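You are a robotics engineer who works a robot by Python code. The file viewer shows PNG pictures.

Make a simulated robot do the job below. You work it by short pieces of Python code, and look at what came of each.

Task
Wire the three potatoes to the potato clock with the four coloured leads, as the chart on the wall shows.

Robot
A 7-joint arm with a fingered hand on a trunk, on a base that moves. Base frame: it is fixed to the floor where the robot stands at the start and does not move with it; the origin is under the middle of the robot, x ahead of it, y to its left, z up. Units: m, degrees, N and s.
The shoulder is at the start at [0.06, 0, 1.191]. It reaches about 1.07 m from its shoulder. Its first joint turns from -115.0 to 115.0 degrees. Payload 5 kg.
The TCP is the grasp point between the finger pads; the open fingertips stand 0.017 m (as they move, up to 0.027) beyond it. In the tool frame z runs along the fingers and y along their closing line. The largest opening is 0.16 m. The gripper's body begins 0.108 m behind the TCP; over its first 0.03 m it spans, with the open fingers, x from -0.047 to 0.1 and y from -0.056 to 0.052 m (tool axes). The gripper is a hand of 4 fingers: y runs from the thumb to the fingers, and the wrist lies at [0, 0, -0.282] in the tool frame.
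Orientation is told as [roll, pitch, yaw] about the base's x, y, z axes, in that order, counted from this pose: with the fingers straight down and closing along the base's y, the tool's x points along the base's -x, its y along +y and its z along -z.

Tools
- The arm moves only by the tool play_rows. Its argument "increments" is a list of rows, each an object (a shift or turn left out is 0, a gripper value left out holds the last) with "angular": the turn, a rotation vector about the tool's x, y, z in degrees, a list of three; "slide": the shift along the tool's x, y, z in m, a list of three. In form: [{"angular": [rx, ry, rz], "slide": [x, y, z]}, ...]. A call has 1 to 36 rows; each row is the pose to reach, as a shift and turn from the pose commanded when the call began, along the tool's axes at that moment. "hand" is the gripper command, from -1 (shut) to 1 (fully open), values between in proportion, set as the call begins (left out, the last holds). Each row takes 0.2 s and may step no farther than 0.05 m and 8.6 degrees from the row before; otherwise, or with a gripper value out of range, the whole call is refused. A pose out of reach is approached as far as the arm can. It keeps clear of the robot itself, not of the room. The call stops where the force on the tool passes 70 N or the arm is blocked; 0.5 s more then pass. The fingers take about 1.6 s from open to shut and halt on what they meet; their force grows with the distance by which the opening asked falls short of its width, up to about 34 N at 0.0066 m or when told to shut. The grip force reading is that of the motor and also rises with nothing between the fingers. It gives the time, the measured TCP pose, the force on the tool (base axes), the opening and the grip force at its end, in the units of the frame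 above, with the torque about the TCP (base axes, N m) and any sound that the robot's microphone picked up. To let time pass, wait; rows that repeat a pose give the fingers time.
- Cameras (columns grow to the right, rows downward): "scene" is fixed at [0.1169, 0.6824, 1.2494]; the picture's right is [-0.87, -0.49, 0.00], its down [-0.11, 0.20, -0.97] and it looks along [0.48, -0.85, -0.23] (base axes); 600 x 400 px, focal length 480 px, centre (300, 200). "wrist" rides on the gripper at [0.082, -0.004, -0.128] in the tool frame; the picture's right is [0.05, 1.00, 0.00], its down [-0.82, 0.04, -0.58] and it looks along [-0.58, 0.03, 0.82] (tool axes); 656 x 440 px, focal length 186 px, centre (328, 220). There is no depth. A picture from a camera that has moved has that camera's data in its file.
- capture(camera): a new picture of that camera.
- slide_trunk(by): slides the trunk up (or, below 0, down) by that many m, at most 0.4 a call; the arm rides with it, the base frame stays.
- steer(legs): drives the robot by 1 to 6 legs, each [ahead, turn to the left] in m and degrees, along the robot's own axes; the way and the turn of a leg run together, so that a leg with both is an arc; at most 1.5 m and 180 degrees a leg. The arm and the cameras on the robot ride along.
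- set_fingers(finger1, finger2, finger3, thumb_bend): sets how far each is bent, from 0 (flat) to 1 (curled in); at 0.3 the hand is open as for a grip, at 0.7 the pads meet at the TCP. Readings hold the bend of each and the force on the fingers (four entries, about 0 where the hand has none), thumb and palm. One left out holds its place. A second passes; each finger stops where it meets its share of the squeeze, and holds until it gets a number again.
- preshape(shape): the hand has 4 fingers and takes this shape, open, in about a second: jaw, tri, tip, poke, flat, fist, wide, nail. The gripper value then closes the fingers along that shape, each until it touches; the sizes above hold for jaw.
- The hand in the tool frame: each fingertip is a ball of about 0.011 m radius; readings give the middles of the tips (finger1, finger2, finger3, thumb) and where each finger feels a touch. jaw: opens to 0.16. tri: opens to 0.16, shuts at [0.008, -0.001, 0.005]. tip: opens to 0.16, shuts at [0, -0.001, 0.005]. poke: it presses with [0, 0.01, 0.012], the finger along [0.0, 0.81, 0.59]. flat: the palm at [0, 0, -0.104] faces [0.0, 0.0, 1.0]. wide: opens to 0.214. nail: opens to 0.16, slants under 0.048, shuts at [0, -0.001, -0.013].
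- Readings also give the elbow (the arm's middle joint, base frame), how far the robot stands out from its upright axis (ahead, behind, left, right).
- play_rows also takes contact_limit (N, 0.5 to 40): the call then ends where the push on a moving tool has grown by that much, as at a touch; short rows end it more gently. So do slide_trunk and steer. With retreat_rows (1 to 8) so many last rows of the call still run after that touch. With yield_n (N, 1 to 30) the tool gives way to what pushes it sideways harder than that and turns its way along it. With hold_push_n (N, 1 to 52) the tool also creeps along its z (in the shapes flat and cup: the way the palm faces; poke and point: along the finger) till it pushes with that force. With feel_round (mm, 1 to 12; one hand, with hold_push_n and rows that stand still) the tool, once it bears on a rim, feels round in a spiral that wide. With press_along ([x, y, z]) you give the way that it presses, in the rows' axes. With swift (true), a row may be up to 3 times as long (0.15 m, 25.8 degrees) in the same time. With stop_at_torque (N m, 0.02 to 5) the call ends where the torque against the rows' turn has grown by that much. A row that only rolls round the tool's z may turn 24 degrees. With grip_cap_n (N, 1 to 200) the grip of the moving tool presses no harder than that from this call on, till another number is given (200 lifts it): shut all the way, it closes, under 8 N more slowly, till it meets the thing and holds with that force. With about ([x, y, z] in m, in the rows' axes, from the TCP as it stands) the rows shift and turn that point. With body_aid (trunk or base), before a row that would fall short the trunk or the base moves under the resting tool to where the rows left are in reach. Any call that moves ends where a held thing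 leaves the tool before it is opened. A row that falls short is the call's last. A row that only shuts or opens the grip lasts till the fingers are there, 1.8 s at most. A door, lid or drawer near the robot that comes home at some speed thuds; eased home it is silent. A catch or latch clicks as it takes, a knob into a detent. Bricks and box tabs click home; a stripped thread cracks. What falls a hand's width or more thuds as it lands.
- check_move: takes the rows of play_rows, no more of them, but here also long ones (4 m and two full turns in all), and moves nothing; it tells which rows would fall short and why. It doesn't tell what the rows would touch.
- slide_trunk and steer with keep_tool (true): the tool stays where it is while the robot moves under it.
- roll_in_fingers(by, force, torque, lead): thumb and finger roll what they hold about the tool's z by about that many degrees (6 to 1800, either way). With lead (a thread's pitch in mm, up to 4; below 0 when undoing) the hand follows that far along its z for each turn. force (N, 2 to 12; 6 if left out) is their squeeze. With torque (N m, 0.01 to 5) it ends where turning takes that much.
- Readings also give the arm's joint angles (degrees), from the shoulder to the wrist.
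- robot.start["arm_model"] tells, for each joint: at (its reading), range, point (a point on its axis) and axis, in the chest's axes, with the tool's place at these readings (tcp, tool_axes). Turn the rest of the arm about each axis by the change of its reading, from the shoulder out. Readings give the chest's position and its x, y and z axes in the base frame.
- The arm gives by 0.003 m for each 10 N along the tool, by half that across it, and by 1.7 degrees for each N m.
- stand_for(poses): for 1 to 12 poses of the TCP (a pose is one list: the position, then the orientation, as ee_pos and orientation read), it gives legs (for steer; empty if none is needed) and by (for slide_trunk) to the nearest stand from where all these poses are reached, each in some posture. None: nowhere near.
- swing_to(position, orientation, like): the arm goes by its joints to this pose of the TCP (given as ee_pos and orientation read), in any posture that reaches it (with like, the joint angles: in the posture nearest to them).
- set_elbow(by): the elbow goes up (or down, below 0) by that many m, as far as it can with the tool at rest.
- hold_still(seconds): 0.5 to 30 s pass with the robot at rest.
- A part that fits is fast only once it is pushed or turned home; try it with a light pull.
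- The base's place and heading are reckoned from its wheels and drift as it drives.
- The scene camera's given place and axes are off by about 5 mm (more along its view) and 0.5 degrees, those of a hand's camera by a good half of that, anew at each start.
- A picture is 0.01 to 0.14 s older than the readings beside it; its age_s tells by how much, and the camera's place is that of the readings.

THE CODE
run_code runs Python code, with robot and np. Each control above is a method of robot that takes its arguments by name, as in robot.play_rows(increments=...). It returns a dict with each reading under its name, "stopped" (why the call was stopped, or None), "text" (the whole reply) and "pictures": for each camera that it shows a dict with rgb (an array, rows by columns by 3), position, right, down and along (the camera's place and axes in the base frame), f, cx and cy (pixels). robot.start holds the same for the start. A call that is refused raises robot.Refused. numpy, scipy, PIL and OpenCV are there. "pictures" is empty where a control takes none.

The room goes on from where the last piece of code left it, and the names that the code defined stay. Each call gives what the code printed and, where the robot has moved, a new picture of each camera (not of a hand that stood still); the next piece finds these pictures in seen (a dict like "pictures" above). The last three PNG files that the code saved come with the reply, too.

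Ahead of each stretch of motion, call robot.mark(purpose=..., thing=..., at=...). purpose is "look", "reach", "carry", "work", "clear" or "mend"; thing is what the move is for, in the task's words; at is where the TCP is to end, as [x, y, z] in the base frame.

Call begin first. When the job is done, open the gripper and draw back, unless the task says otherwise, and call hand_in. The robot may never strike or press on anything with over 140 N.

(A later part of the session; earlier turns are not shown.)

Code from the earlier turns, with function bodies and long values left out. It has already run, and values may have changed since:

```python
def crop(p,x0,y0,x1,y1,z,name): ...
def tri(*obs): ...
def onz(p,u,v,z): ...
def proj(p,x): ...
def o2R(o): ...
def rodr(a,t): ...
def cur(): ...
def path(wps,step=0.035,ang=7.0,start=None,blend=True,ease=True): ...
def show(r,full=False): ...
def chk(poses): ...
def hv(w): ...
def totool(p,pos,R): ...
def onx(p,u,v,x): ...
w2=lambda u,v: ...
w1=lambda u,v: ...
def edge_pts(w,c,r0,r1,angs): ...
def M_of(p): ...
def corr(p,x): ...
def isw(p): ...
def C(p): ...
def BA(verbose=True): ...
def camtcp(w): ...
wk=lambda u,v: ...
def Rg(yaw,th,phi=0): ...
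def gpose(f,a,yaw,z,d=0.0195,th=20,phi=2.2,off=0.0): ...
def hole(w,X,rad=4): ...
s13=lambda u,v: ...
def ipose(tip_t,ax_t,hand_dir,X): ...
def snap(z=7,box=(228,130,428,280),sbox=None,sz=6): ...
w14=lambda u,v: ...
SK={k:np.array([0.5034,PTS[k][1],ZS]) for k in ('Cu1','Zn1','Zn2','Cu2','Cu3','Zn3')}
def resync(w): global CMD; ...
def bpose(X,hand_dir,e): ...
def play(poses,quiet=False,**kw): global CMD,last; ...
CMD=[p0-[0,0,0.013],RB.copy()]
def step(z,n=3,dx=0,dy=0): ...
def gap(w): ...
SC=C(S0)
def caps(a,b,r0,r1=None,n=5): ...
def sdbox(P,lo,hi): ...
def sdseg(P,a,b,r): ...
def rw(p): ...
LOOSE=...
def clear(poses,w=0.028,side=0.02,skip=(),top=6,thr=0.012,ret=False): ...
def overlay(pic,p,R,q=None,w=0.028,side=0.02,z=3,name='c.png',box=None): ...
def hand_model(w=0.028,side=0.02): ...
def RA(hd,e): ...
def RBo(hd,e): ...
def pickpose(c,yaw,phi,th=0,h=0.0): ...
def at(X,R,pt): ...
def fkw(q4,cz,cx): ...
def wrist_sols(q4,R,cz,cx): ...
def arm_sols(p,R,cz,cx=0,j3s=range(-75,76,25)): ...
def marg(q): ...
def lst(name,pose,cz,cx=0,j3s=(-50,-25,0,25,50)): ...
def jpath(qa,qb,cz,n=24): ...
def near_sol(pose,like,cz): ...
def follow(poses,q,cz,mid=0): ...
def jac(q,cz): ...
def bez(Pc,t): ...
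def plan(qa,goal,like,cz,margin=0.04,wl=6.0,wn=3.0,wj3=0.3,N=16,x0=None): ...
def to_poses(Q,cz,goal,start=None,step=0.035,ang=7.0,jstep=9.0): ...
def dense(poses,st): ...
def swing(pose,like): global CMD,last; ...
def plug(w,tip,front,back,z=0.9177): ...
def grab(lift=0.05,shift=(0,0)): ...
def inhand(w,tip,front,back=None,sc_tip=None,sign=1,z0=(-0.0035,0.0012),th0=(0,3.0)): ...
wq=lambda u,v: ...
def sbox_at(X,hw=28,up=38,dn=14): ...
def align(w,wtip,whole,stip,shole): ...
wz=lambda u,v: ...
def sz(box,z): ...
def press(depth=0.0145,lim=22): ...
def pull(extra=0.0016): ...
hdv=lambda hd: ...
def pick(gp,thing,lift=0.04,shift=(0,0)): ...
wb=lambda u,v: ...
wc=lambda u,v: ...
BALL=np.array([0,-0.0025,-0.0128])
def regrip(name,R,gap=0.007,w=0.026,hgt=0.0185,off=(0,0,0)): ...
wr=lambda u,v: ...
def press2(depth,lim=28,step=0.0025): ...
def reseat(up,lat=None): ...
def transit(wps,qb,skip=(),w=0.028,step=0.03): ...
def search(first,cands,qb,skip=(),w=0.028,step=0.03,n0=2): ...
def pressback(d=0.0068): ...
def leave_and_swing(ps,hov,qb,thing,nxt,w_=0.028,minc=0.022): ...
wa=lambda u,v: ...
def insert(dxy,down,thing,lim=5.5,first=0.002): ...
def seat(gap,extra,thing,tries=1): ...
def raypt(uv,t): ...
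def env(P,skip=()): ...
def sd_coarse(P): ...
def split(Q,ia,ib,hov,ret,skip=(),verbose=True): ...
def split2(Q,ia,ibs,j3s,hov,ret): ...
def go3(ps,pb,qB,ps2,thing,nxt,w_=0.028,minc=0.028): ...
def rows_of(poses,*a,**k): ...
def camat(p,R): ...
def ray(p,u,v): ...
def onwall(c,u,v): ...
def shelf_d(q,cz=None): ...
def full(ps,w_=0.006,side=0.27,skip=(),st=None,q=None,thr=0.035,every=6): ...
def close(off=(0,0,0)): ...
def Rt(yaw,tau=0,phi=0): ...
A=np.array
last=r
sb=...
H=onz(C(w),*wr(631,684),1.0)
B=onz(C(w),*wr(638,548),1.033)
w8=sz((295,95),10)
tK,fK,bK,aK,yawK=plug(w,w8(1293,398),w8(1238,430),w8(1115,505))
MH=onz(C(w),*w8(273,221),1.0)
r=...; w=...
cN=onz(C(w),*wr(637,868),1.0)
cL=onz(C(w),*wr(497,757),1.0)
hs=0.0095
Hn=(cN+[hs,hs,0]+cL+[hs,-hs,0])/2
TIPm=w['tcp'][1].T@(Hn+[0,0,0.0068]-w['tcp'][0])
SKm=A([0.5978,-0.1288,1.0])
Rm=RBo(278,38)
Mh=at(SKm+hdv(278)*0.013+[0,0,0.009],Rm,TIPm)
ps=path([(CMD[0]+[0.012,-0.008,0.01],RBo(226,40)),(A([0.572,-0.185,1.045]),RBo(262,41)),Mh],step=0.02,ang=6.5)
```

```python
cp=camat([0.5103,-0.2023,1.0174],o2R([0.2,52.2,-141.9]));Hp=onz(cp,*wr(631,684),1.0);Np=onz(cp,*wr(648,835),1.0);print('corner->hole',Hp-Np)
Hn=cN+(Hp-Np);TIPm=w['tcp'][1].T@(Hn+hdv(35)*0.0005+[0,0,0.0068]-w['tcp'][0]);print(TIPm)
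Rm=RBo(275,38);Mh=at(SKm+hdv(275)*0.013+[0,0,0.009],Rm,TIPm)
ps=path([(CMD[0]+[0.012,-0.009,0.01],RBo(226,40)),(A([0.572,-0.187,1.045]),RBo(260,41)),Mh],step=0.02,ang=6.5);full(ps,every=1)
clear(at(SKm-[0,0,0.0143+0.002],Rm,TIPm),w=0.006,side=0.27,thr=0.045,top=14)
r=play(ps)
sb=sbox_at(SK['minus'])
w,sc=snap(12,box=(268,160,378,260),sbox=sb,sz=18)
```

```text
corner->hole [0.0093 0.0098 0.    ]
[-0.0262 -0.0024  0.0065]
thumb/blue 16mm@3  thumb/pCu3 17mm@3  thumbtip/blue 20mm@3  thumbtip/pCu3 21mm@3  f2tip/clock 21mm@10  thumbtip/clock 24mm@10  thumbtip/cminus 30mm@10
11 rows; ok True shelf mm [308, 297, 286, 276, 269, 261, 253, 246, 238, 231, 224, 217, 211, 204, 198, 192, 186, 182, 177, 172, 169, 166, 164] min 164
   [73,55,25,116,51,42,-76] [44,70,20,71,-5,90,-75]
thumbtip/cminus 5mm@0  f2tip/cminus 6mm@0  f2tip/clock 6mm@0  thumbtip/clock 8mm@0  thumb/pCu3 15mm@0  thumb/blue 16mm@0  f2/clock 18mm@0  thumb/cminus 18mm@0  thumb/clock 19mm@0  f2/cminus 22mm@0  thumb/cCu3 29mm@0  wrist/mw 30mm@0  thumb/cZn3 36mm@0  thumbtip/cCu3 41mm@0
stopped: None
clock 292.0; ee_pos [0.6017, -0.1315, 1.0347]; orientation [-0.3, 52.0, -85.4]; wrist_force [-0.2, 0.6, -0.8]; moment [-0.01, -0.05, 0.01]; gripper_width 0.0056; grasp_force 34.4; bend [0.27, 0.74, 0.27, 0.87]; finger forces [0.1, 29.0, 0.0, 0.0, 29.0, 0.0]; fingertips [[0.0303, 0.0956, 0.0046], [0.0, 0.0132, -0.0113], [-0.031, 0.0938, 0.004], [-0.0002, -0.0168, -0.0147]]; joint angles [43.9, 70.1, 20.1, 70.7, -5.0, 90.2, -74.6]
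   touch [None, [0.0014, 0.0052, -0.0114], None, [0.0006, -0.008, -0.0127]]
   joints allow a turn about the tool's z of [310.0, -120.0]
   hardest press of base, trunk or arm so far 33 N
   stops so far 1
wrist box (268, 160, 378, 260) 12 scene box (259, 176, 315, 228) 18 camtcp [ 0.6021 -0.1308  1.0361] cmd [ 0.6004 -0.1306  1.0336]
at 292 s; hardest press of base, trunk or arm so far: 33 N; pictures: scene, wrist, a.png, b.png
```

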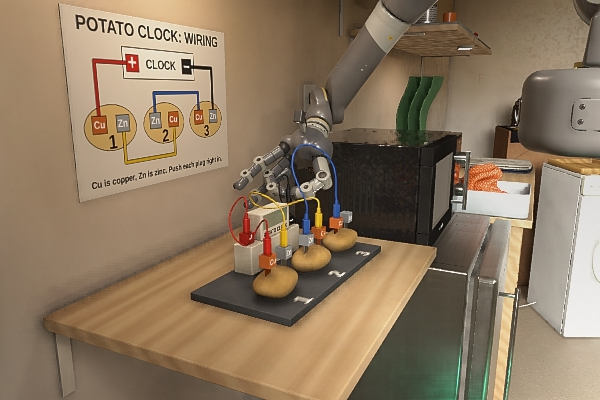

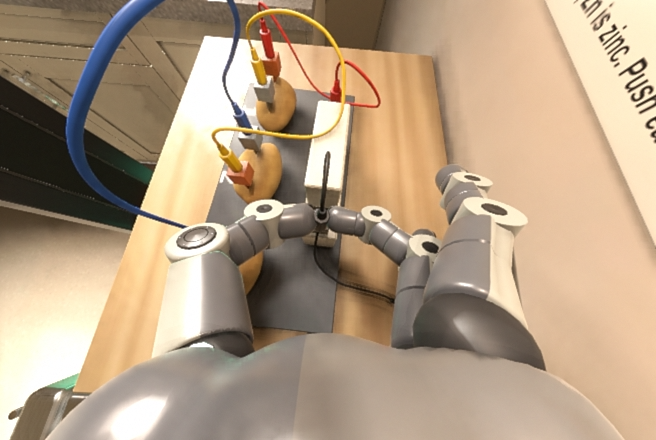

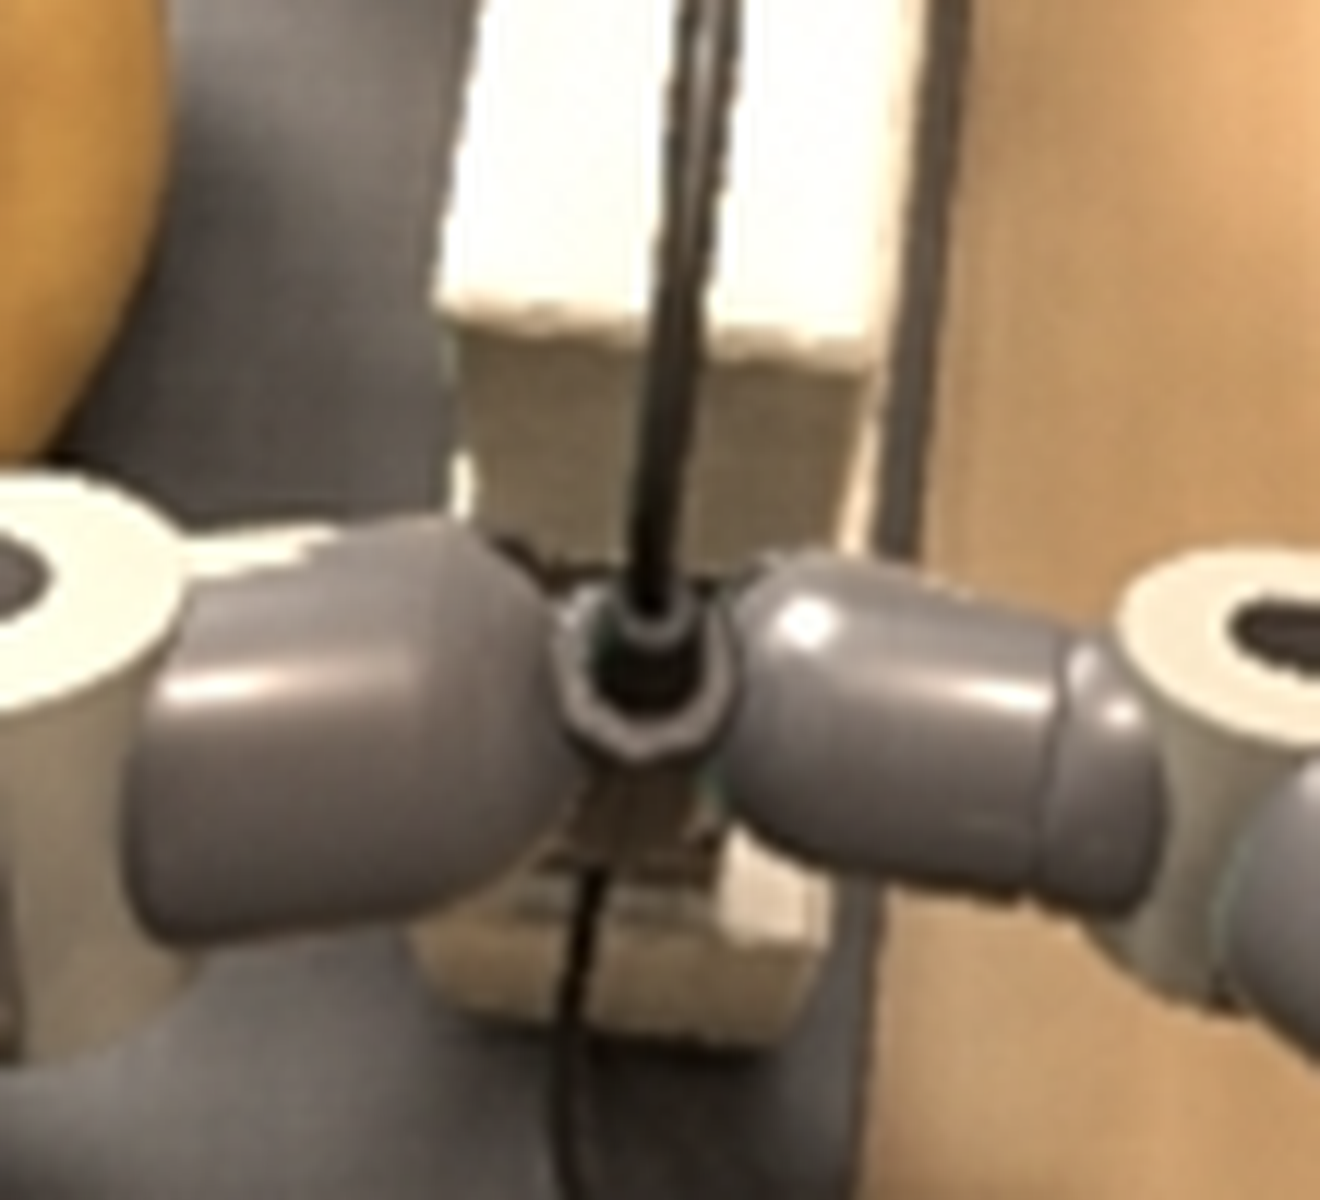

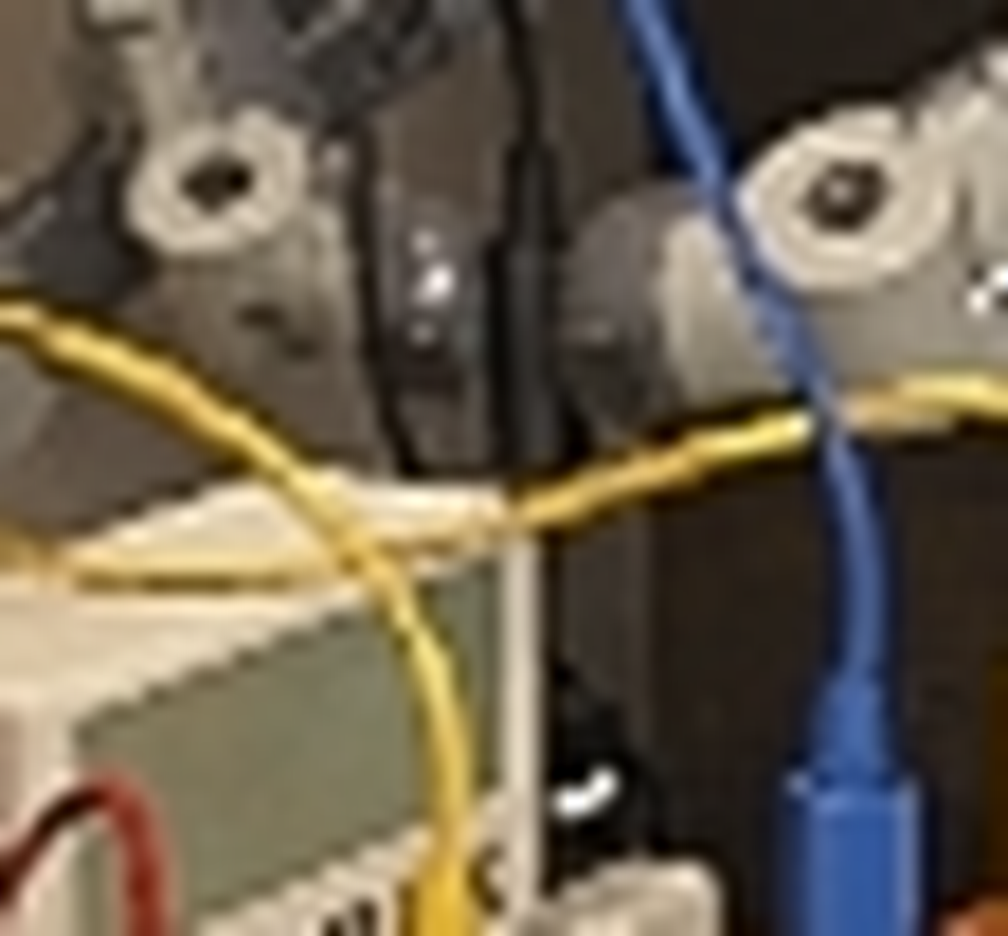

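```python
import inspect
w,sc=snap(12,box=(268,160,388,260))
from PIL import Image
Image.fromarray(w['rgb']).resize((1312,880),Image.LANCZOS).save('c.png')
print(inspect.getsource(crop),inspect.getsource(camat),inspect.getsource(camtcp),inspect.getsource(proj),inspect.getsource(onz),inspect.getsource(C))
print(TIPm,SKm,last['text'])
```

```text
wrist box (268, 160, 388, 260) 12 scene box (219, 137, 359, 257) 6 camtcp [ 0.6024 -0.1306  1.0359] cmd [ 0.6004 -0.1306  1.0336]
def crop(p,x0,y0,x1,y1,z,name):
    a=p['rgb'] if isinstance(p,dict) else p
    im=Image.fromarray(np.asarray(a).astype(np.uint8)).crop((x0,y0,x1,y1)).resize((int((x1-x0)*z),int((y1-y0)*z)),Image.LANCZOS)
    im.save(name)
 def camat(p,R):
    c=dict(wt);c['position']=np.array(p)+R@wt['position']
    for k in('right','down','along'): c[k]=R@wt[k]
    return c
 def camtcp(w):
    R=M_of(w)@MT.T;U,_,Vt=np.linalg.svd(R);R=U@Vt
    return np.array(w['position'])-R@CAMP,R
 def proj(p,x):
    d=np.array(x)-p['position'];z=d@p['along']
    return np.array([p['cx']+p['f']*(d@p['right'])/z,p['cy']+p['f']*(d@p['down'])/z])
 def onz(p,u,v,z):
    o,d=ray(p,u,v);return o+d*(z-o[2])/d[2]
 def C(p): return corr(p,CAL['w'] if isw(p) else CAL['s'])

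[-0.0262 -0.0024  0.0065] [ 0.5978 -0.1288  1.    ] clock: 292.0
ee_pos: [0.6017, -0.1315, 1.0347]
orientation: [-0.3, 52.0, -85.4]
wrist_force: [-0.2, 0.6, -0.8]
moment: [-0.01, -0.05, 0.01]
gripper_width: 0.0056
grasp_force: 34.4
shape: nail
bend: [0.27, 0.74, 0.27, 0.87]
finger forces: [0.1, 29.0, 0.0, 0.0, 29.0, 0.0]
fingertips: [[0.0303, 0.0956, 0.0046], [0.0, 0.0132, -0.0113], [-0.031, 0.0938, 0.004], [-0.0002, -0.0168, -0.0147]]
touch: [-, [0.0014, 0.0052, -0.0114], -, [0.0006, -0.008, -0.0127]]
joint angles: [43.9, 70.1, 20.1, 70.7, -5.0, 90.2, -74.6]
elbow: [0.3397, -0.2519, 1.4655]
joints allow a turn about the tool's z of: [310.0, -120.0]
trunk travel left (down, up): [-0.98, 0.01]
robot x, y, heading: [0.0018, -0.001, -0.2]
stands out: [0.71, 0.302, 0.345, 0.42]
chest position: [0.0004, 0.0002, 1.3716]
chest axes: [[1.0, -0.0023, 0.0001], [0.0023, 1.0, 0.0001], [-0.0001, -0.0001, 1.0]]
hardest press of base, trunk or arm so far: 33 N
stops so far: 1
at 292 s; hardest press of base, trunk or arm so far: 33 N; pictures: a.png, b.png, c.png
```

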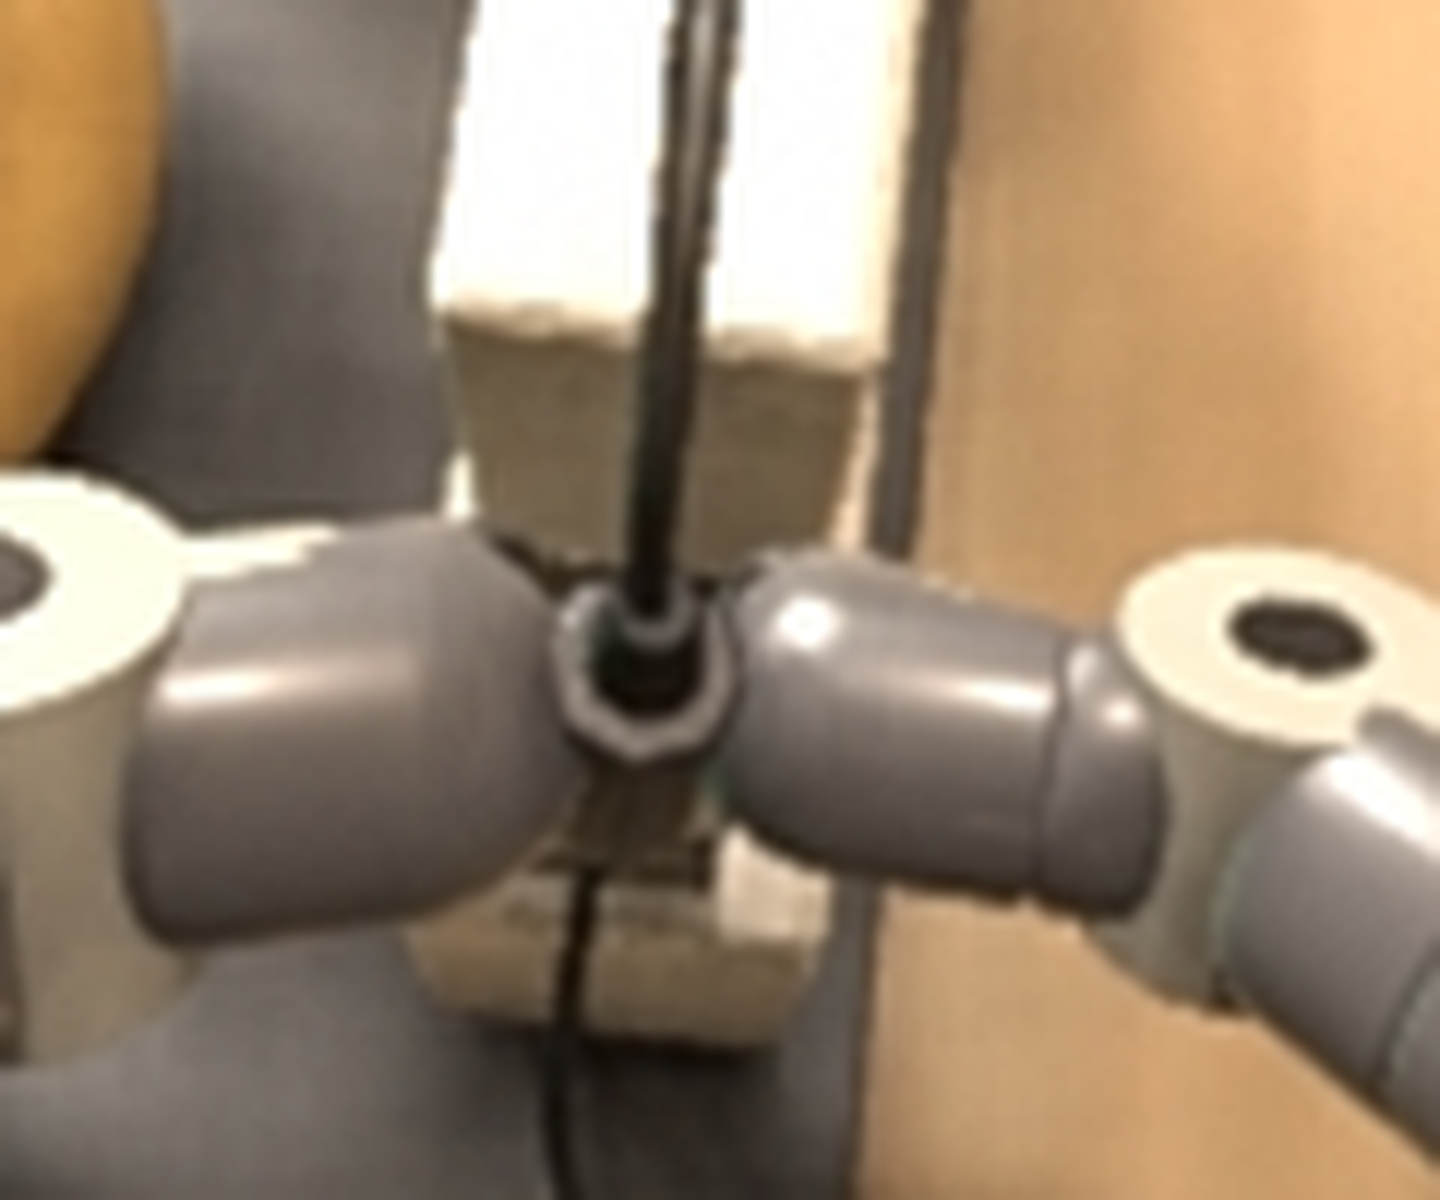

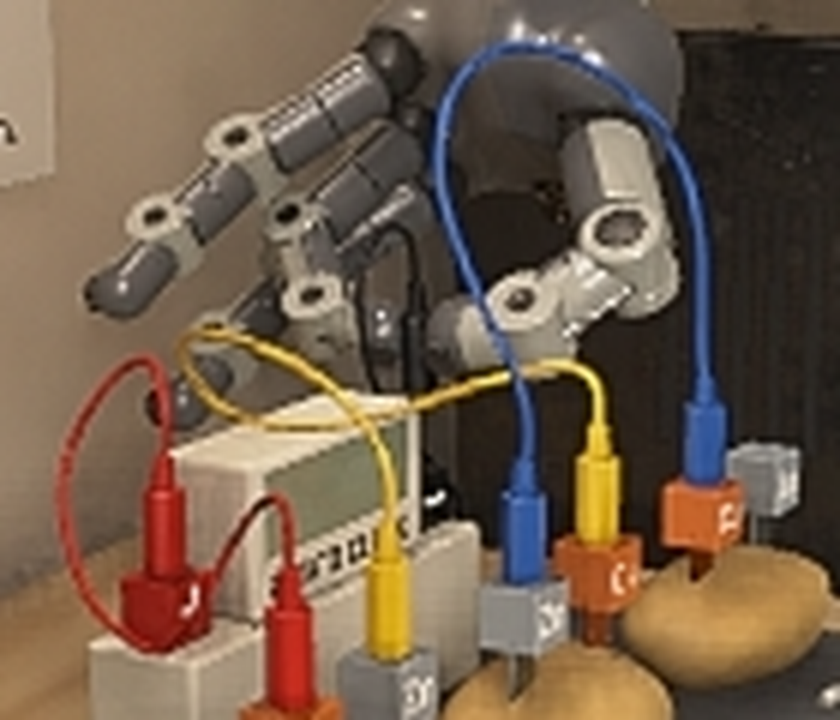

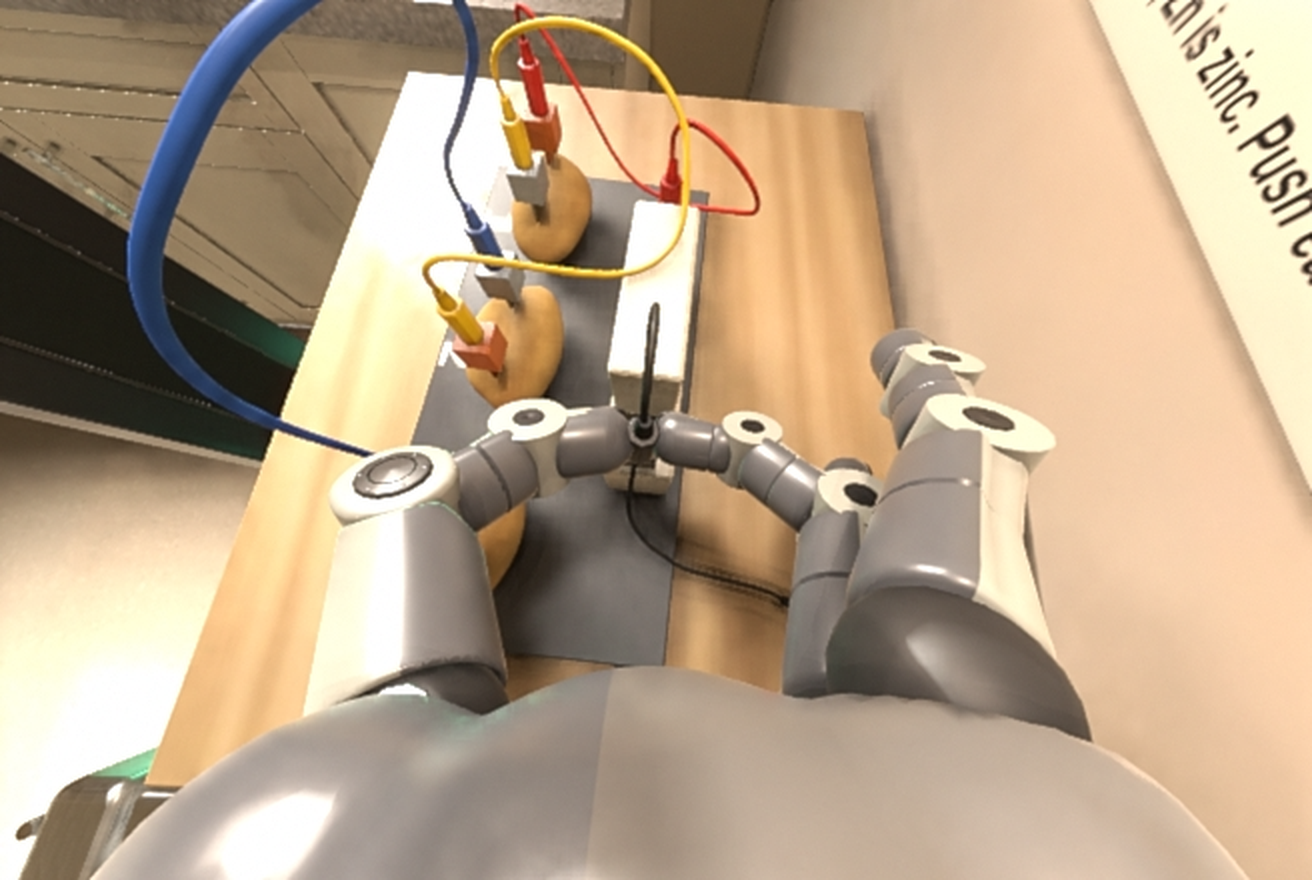

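```python
def avg(cam,n=8):
    a=[robot.capture(camera=cam)['pictures'][cam] for _ in range(n)]
    p=dict(a[0]);p['rgb']=np.mean([x['rgb'].astype(float) for x in a],0);return p
wa=avg('wrist');sa=avg('scene')
g=lambda p,gm:np.clip(255*(p['rgb']/255)**gm*1.2,0,255)
crop(g(wa,0.5),298,190,348,255,20,'a.png')
crop(g(sa,0.5),268,165,313,235,18,'b.png')
cw=C(w)
for nm,X in dict(SKm=SKm,tip=w['tcp'][0]+w['tcp'][1]@TIPm).items():
    print(nm,X,(proj(cw,X)-[298,190])*20,(proj(SC,X)-[268,165])*18)
for dx in(-1,1):
  for dy in(-1,1):
    for z in(1.0,0.9805):
        X=SKm*[1,1,0]+[dx*0.00975,dy*0.00975,z];print(dx,dy,z,((proj(cw,X)-[298,190])*20).round(),((proj(SC,X)-[268,165])*18).round())
```

```text
SKm [ 0.5978 -0.1288  1.    ] [417.6867 604.2577] [345.3396 893.8485]
tip [ 0.6008 -0.1418  1.0113] [445.2586 811.2618] [380.6471 768.8503]
-1 -1 1.0 [195. 770.] [464. 885.]
-1 -1 0.9805 [219. 858.] [ 464. 1052.]
-1 1 1.0 [250. 398.] [376. 924.]
-1 1 0.9805 [268. 517.] [ 377. 1093.]
1 -1 1.0 [590. 816.] [316. 864.]
1 -1 0.9805 [577. 900.] [ 317. 1029.]
1 1 1.0 [633. 444.] [226. 902.]
1 1 0.9805 [616. 559.] [ 228. 1070.]
at 292 s; hardest press of base, trunk or arm so far: 33 N; pictures: a.png, b.png
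```

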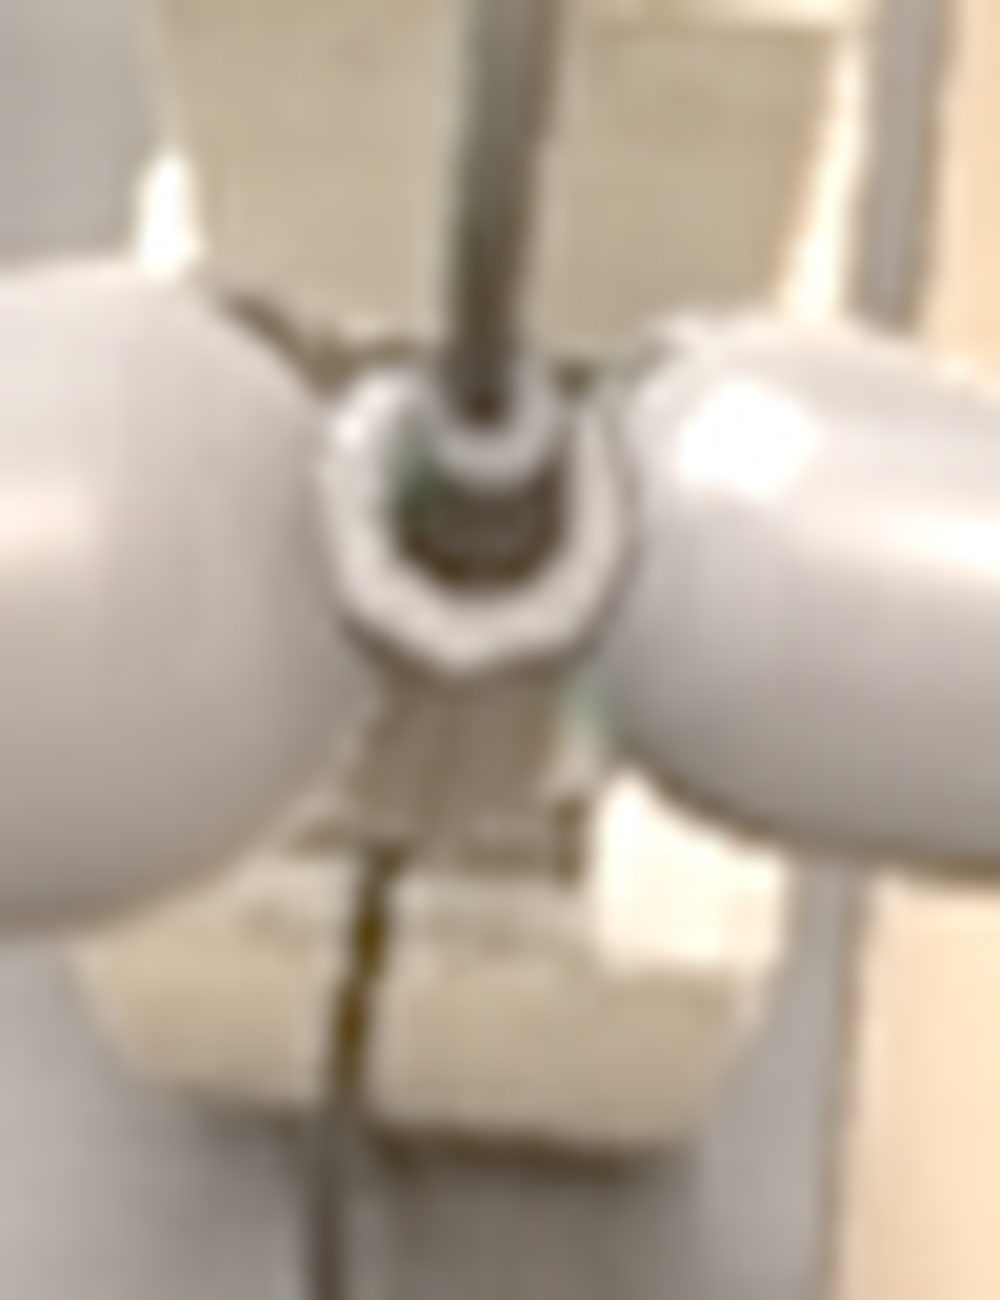

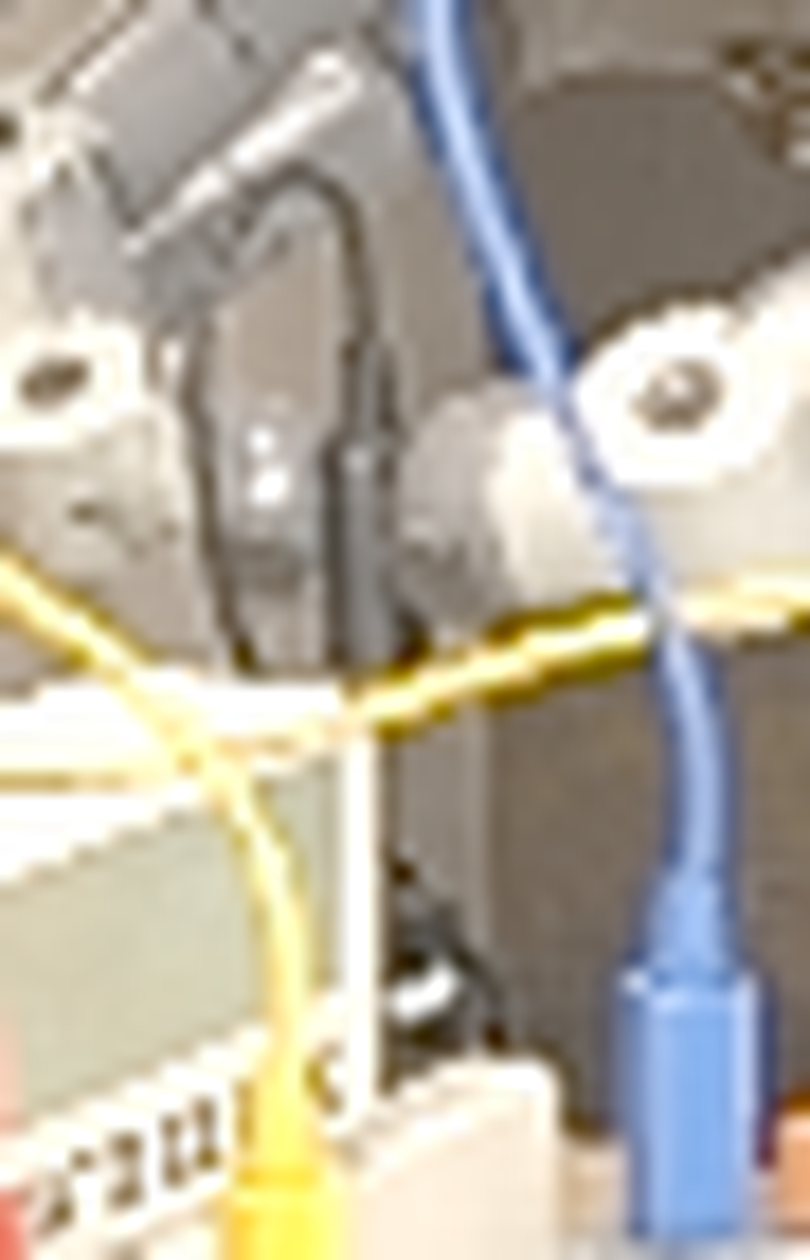

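```python
s18=lambda u,v:(268+u/18,165+v/18)
w20=lambda u,v:(298+u/20,190+v/20)
w12=lambda u,v:(268+u/12,160+v/12)
wcurve=[(328,152),(329,155),w12(728,0),w12(715,130),w12(700,260),w12(675,400),w12(640,600),w20(385,850),w20(355,1000),w20(330,1150),w20(325,1290),(317,263),(325,274),(340,283),(392,301)]
wcurve=np.array(wcurve,float)
dense=np.vstack([np.linspace(wcurve[i],wcurve[i+1],60) for i in range(len(wcurve)-1)])
for s in [(250,205),(200,300),(195,420),(215,560),(245,660),(320,770),(400,870),(440,920),(490,1000),(510,1045)]:
    best=min(((tri((cw,*d),(SC,*s18(*s)))+(d,)) for d in dense),key=lambda t:np.max(np.abs(t[1])))
    print(s,best[0].round(4),np.round(best[1],4),((best[2]-[268,160])*12).round())
# landmarks
for nm,u,z in [('disp L',w12(437,300),1.029),('disp R',w12(880,350),1.029),('cube far L',w20(300,335),1.0),('cube far R',w20(640,365),1.0),('cube near bot L',w20(280,852),0.9805),('cube near bot R',w20(580,880),0.9805),('cube near top R',w20(590,800),1.0),('base near R',w20(780,975),0.9805),('base near L',w20(70,900),0.9805)]:
    print(nm,onz(cw,*u,z).round(4))
print(cw['position'])
```

```text
(250, 205) [ 0.6026 -0.1174  1.08  ] [0. 0.] [722.  62.]
(200, 300) [ 0.6021 -0.1061  1.0713] [0. 0.] [730. -28.]
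(195, 420) [ 0.6019 -0.1045  1.0583] [0. 0.] [720.  79.]
(215, 560) [ 0.6016 -0.1078  1.0421] [0. 0.] [701. 256.]
(245, 660) [ 0.6007 -0.1124  1.03  ] [0. 0.] [676. 393.]
(320, 770) [ 0.5993 -0.1261  1.0147] [0. 0.] [633. 637.]
(400, 870) [ 0.5978 -0.141   1.    ] [0. 0.] [592. 865.]
(440, 920) [ 0.5969 -0.1483  0.9926] [0. 0.] [572. 968.]
(490, 1000) [ 0.5966 -0.1592  0.9805] [0. 0.] [ 556. 1115.]
(510, 1045) [ 0.5989 -0.1666  0.9729] [0.0006 0.0006] [ 579. 1208.]
disp L [ 0.5824 -0.1068  1.029 ]
disp R [ 0.6152 -0.1066  1.029 ]
cube far L [ 0.5901 -0.1153  1.    ]
cube far R [ 0.6074 -0.1148  1.    ]
cube near bot L [ 0.5913 -0.1378  0.9805]
cube near bot R [ 0.6076 -0.1374  0.9805]
cube near top R [ 0.6074 -0.1377  1.    ]
base near R [ 0.6189 -0.1413  0.9805]
base near L [ 0.5804 -0.1418  0.9805]
[ 0.6058 -0.1813  1.1774]
at 292 s; hardest press of base, trunk or arm so far: 33 N; pictures: none, as the robot has not moved
```

```python
print('ring',tri((cw,*w20(475,520)),(SC,*s18(365,450))),onz(cw,*w20(475,520),1.0516))
print('boot top',tri((cw,*w20(490,420)),(SC,*s18(367,345))))
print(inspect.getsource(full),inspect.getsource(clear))
P0=CMD[0].copy();Rm=CMD[1].copy()
Ph=P0+[-0.0023,0.0138,0]     # over the hole, tip 11 mm up
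wps=[(P0+[-0.009,0.002,0.001],Rm),(Ph+[-0.008,0,-0.003],Rm),(Ph+[-0.005,0,-0.005],Rm),(Ph+[0.011,0,-0.005],Rm)]
ps=path(wps,step=0.005,ease=False)
for p,_ in ps: print((p-Ph).round(4))
full(ps,0.008)
```

```text
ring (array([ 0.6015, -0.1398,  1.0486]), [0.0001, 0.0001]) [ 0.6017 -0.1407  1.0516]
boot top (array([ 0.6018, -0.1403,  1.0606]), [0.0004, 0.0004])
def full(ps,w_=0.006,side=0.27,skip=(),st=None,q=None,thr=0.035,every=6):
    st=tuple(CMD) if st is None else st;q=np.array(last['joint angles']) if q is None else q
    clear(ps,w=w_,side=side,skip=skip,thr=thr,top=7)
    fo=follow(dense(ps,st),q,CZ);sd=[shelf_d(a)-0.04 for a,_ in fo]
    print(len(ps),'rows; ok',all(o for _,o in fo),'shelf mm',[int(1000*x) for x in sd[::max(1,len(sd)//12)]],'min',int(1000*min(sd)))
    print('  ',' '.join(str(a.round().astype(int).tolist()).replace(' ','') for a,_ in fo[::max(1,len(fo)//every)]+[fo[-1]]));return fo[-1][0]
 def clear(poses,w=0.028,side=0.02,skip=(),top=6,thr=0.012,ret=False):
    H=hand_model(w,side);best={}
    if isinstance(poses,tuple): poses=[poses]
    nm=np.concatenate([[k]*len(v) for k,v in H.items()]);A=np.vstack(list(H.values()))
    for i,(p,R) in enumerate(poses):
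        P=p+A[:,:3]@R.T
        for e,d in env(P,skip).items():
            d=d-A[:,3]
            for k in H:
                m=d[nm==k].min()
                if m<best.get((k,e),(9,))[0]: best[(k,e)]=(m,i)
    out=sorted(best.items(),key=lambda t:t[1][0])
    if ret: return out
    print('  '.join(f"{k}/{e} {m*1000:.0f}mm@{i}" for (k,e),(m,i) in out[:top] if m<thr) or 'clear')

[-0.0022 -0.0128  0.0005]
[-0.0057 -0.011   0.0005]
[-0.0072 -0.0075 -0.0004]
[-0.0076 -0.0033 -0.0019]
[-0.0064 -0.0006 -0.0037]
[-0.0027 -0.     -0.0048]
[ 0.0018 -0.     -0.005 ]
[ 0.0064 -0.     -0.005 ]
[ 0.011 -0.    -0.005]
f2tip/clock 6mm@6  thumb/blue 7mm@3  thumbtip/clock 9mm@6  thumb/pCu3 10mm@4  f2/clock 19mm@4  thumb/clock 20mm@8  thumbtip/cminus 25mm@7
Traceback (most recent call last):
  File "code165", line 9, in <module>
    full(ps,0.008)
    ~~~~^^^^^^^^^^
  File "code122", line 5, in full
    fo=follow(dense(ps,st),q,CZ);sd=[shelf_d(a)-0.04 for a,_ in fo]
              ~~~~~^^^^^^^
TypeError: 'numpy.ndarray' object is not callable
at 292 s; hardest press of base, trunk or arm so far: 33 N; pictures: none, as the robot has not moved
```

```python
import linecache,re
src=None
for k,v in linecache.cache.items():
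    if k.startswith('code') and len(v)==4:
        t=''.join(v[2])
        if 'def dense' in t:
            L=v[2];i=[j for j,l in enumerate(L) if l.startswith('def dense')][0];j=i+1
            while j<len(L) and L[j].startswith(' '): j+=1
            src=''.join(L[i:j]);print(k);print(src)
exec(src)
full(ps,0.008)
```

```text
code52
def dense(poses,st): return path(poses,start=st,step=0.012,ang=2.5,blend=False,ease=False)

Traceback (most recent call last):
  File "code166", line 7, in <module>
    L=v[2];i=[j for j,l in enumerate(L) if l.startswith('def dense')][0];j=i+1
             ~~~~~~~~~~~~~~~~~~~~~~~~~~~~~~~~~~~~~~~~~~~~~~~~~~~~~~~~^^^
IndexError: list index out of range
at 292 s; hardest press of base, trunk or arm so far: 33 N; pictures: none, as the robot has not moved
```

```python
def dense(poses,st): return path(poses,start=st,step=0.012,ang=2.5,blend=False,ease=False)
full(ps,0.008)
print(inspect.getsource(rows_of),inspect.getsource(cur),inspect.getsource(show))
print([n for n in ['L','i','j','k','v','t','g','src','best'] if callable(globals().get(n))])
```

```text
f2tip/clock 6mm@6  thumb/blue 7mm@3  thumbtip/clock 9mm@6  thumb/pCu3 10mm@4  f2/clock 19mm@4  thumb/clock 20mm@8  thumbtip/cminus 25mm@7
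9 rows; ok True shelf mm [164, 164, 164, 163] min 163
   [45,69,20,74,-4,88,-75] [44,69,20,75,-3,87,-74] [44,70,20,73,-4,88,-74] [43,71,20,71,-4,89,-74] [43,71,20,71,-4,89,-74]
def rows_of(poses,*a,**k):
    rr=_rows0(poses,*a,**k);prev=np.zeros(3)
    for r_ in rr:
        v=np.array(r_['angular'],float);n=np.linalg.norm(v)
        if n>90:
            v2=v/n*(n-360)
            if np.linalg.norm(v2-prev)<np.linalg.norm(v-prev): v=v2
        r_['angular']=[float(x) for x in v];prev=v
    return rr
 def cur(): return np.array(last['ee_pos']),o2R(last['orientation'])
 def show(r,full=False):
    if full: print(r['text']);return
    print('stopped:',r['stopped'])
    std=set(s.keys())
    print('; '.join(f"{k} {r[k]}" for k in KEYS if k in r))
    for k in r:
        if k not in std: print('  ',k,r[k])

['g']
at 292 s; hardest press of base, trunk or arm so far: 33 N; pictures: none, as the robot has not moved
```

```python
import types,dis
over={'avg','wa','sa','g','cw','nm','X','dx','dy','z','s18','w20','w12','wcurve','s','best','u','P0','Ph','wps','ps','p','L','i','j','k','v','t','n','f','src','_','re'}
def gl(co):
    o={x.argval for x in dis.get_instructions(co) if x.opname=='LOAD_GLOBAL'}
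    for c in co.co_consts:
        if isinstance(c,types.CodeType): o|=gl(c)
    return o
for n_,f_ in list(globals().items()):
    if isinstance(f_,types.FunctionType) and f_.__code__.co_filename.startswith('code'):
        o_=gl(f_.__code__)&over
        if o_: print(n_,o_)
s=robot.start
```

```text
show {'s'}
at 292 s; hardest press of base, trunk or arm so far: 33 N; pictures: none, as the robot has not moved
```

```python
Ph=P0+[-0.0026,0.0132,0]
robot.mark(purpose='carry',thing='black lead plug to clock minus socket (brushing its cord off the socket)',at=[float(v) for v in Ph+[0,0,-0.005]])
wps=[(P0+[-0.009,0.002,0.001],Rm),(Ph+[-0.008,0,-0.003],Rm),(Ph+[-0.005,0,-0.005],Rm),(Ph+[0.012,0,-0.005],Rm)]
ps=path(wps,step=0.005,ease=False)
ps=ps+[ps[-1]]+path([(Ph+[0,0,-0.005],Rm)],start=ps[-1],step=0.005,ease=False)
r=play(ps,contact_limit=4)
w,sc=snap(12,box=(268,160,388,260))
sa=avg('scene');crop(g(sa,0.5),268,165,313,235,18,'c.png')
```

```text
stopped: None
clock 295.2; ee_pos [0.5978, -0.1194, 1.0302]; orientation [-0.2, 52.0, -85.5]; wrist_force [0.1, -0.4, 0.2]; moment [-0.01, 0.0, -0.01]; gripper_width 0.0056; grasp_force 34.2; bend [0.27, 0.74, 0.27, 0.87]; finger forces [0.0, 28.9, 0.0, 0.0, 29.0, 0.0]; fingertips [[0.0303, 0.0956, 0.0046], [0.0, 0.0132, -0.0113], [-0.031, 0.0938, 0.004], [-0.0002, -0.0168, -0.0147]]; joint angles [43.7, 69.6, 20.3, 73.1, -3.6, 87.5, -73.9]
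   touch [None, [0.0007, 0.0052, -0.012], None, [0.0007, -0.0071, -0.0132]]
   joints allow a turn about the tool's z of [310.0, -120.0]
   hardest press of base, trunk or arm so far 33 N
   stops so far 1
wrist box (268, 160, 388, 260) 12 scene box (217, 140, 357, 260) 6 camtcp [ 0.599  -0.1194  1.0315] cmd [ 0.5978 -0.1174  1.0286]
at 295 s; hardest press of base, trunk or arm so far: 33 N; pictures: scene, wrist, a.png, b.png, c.png
```

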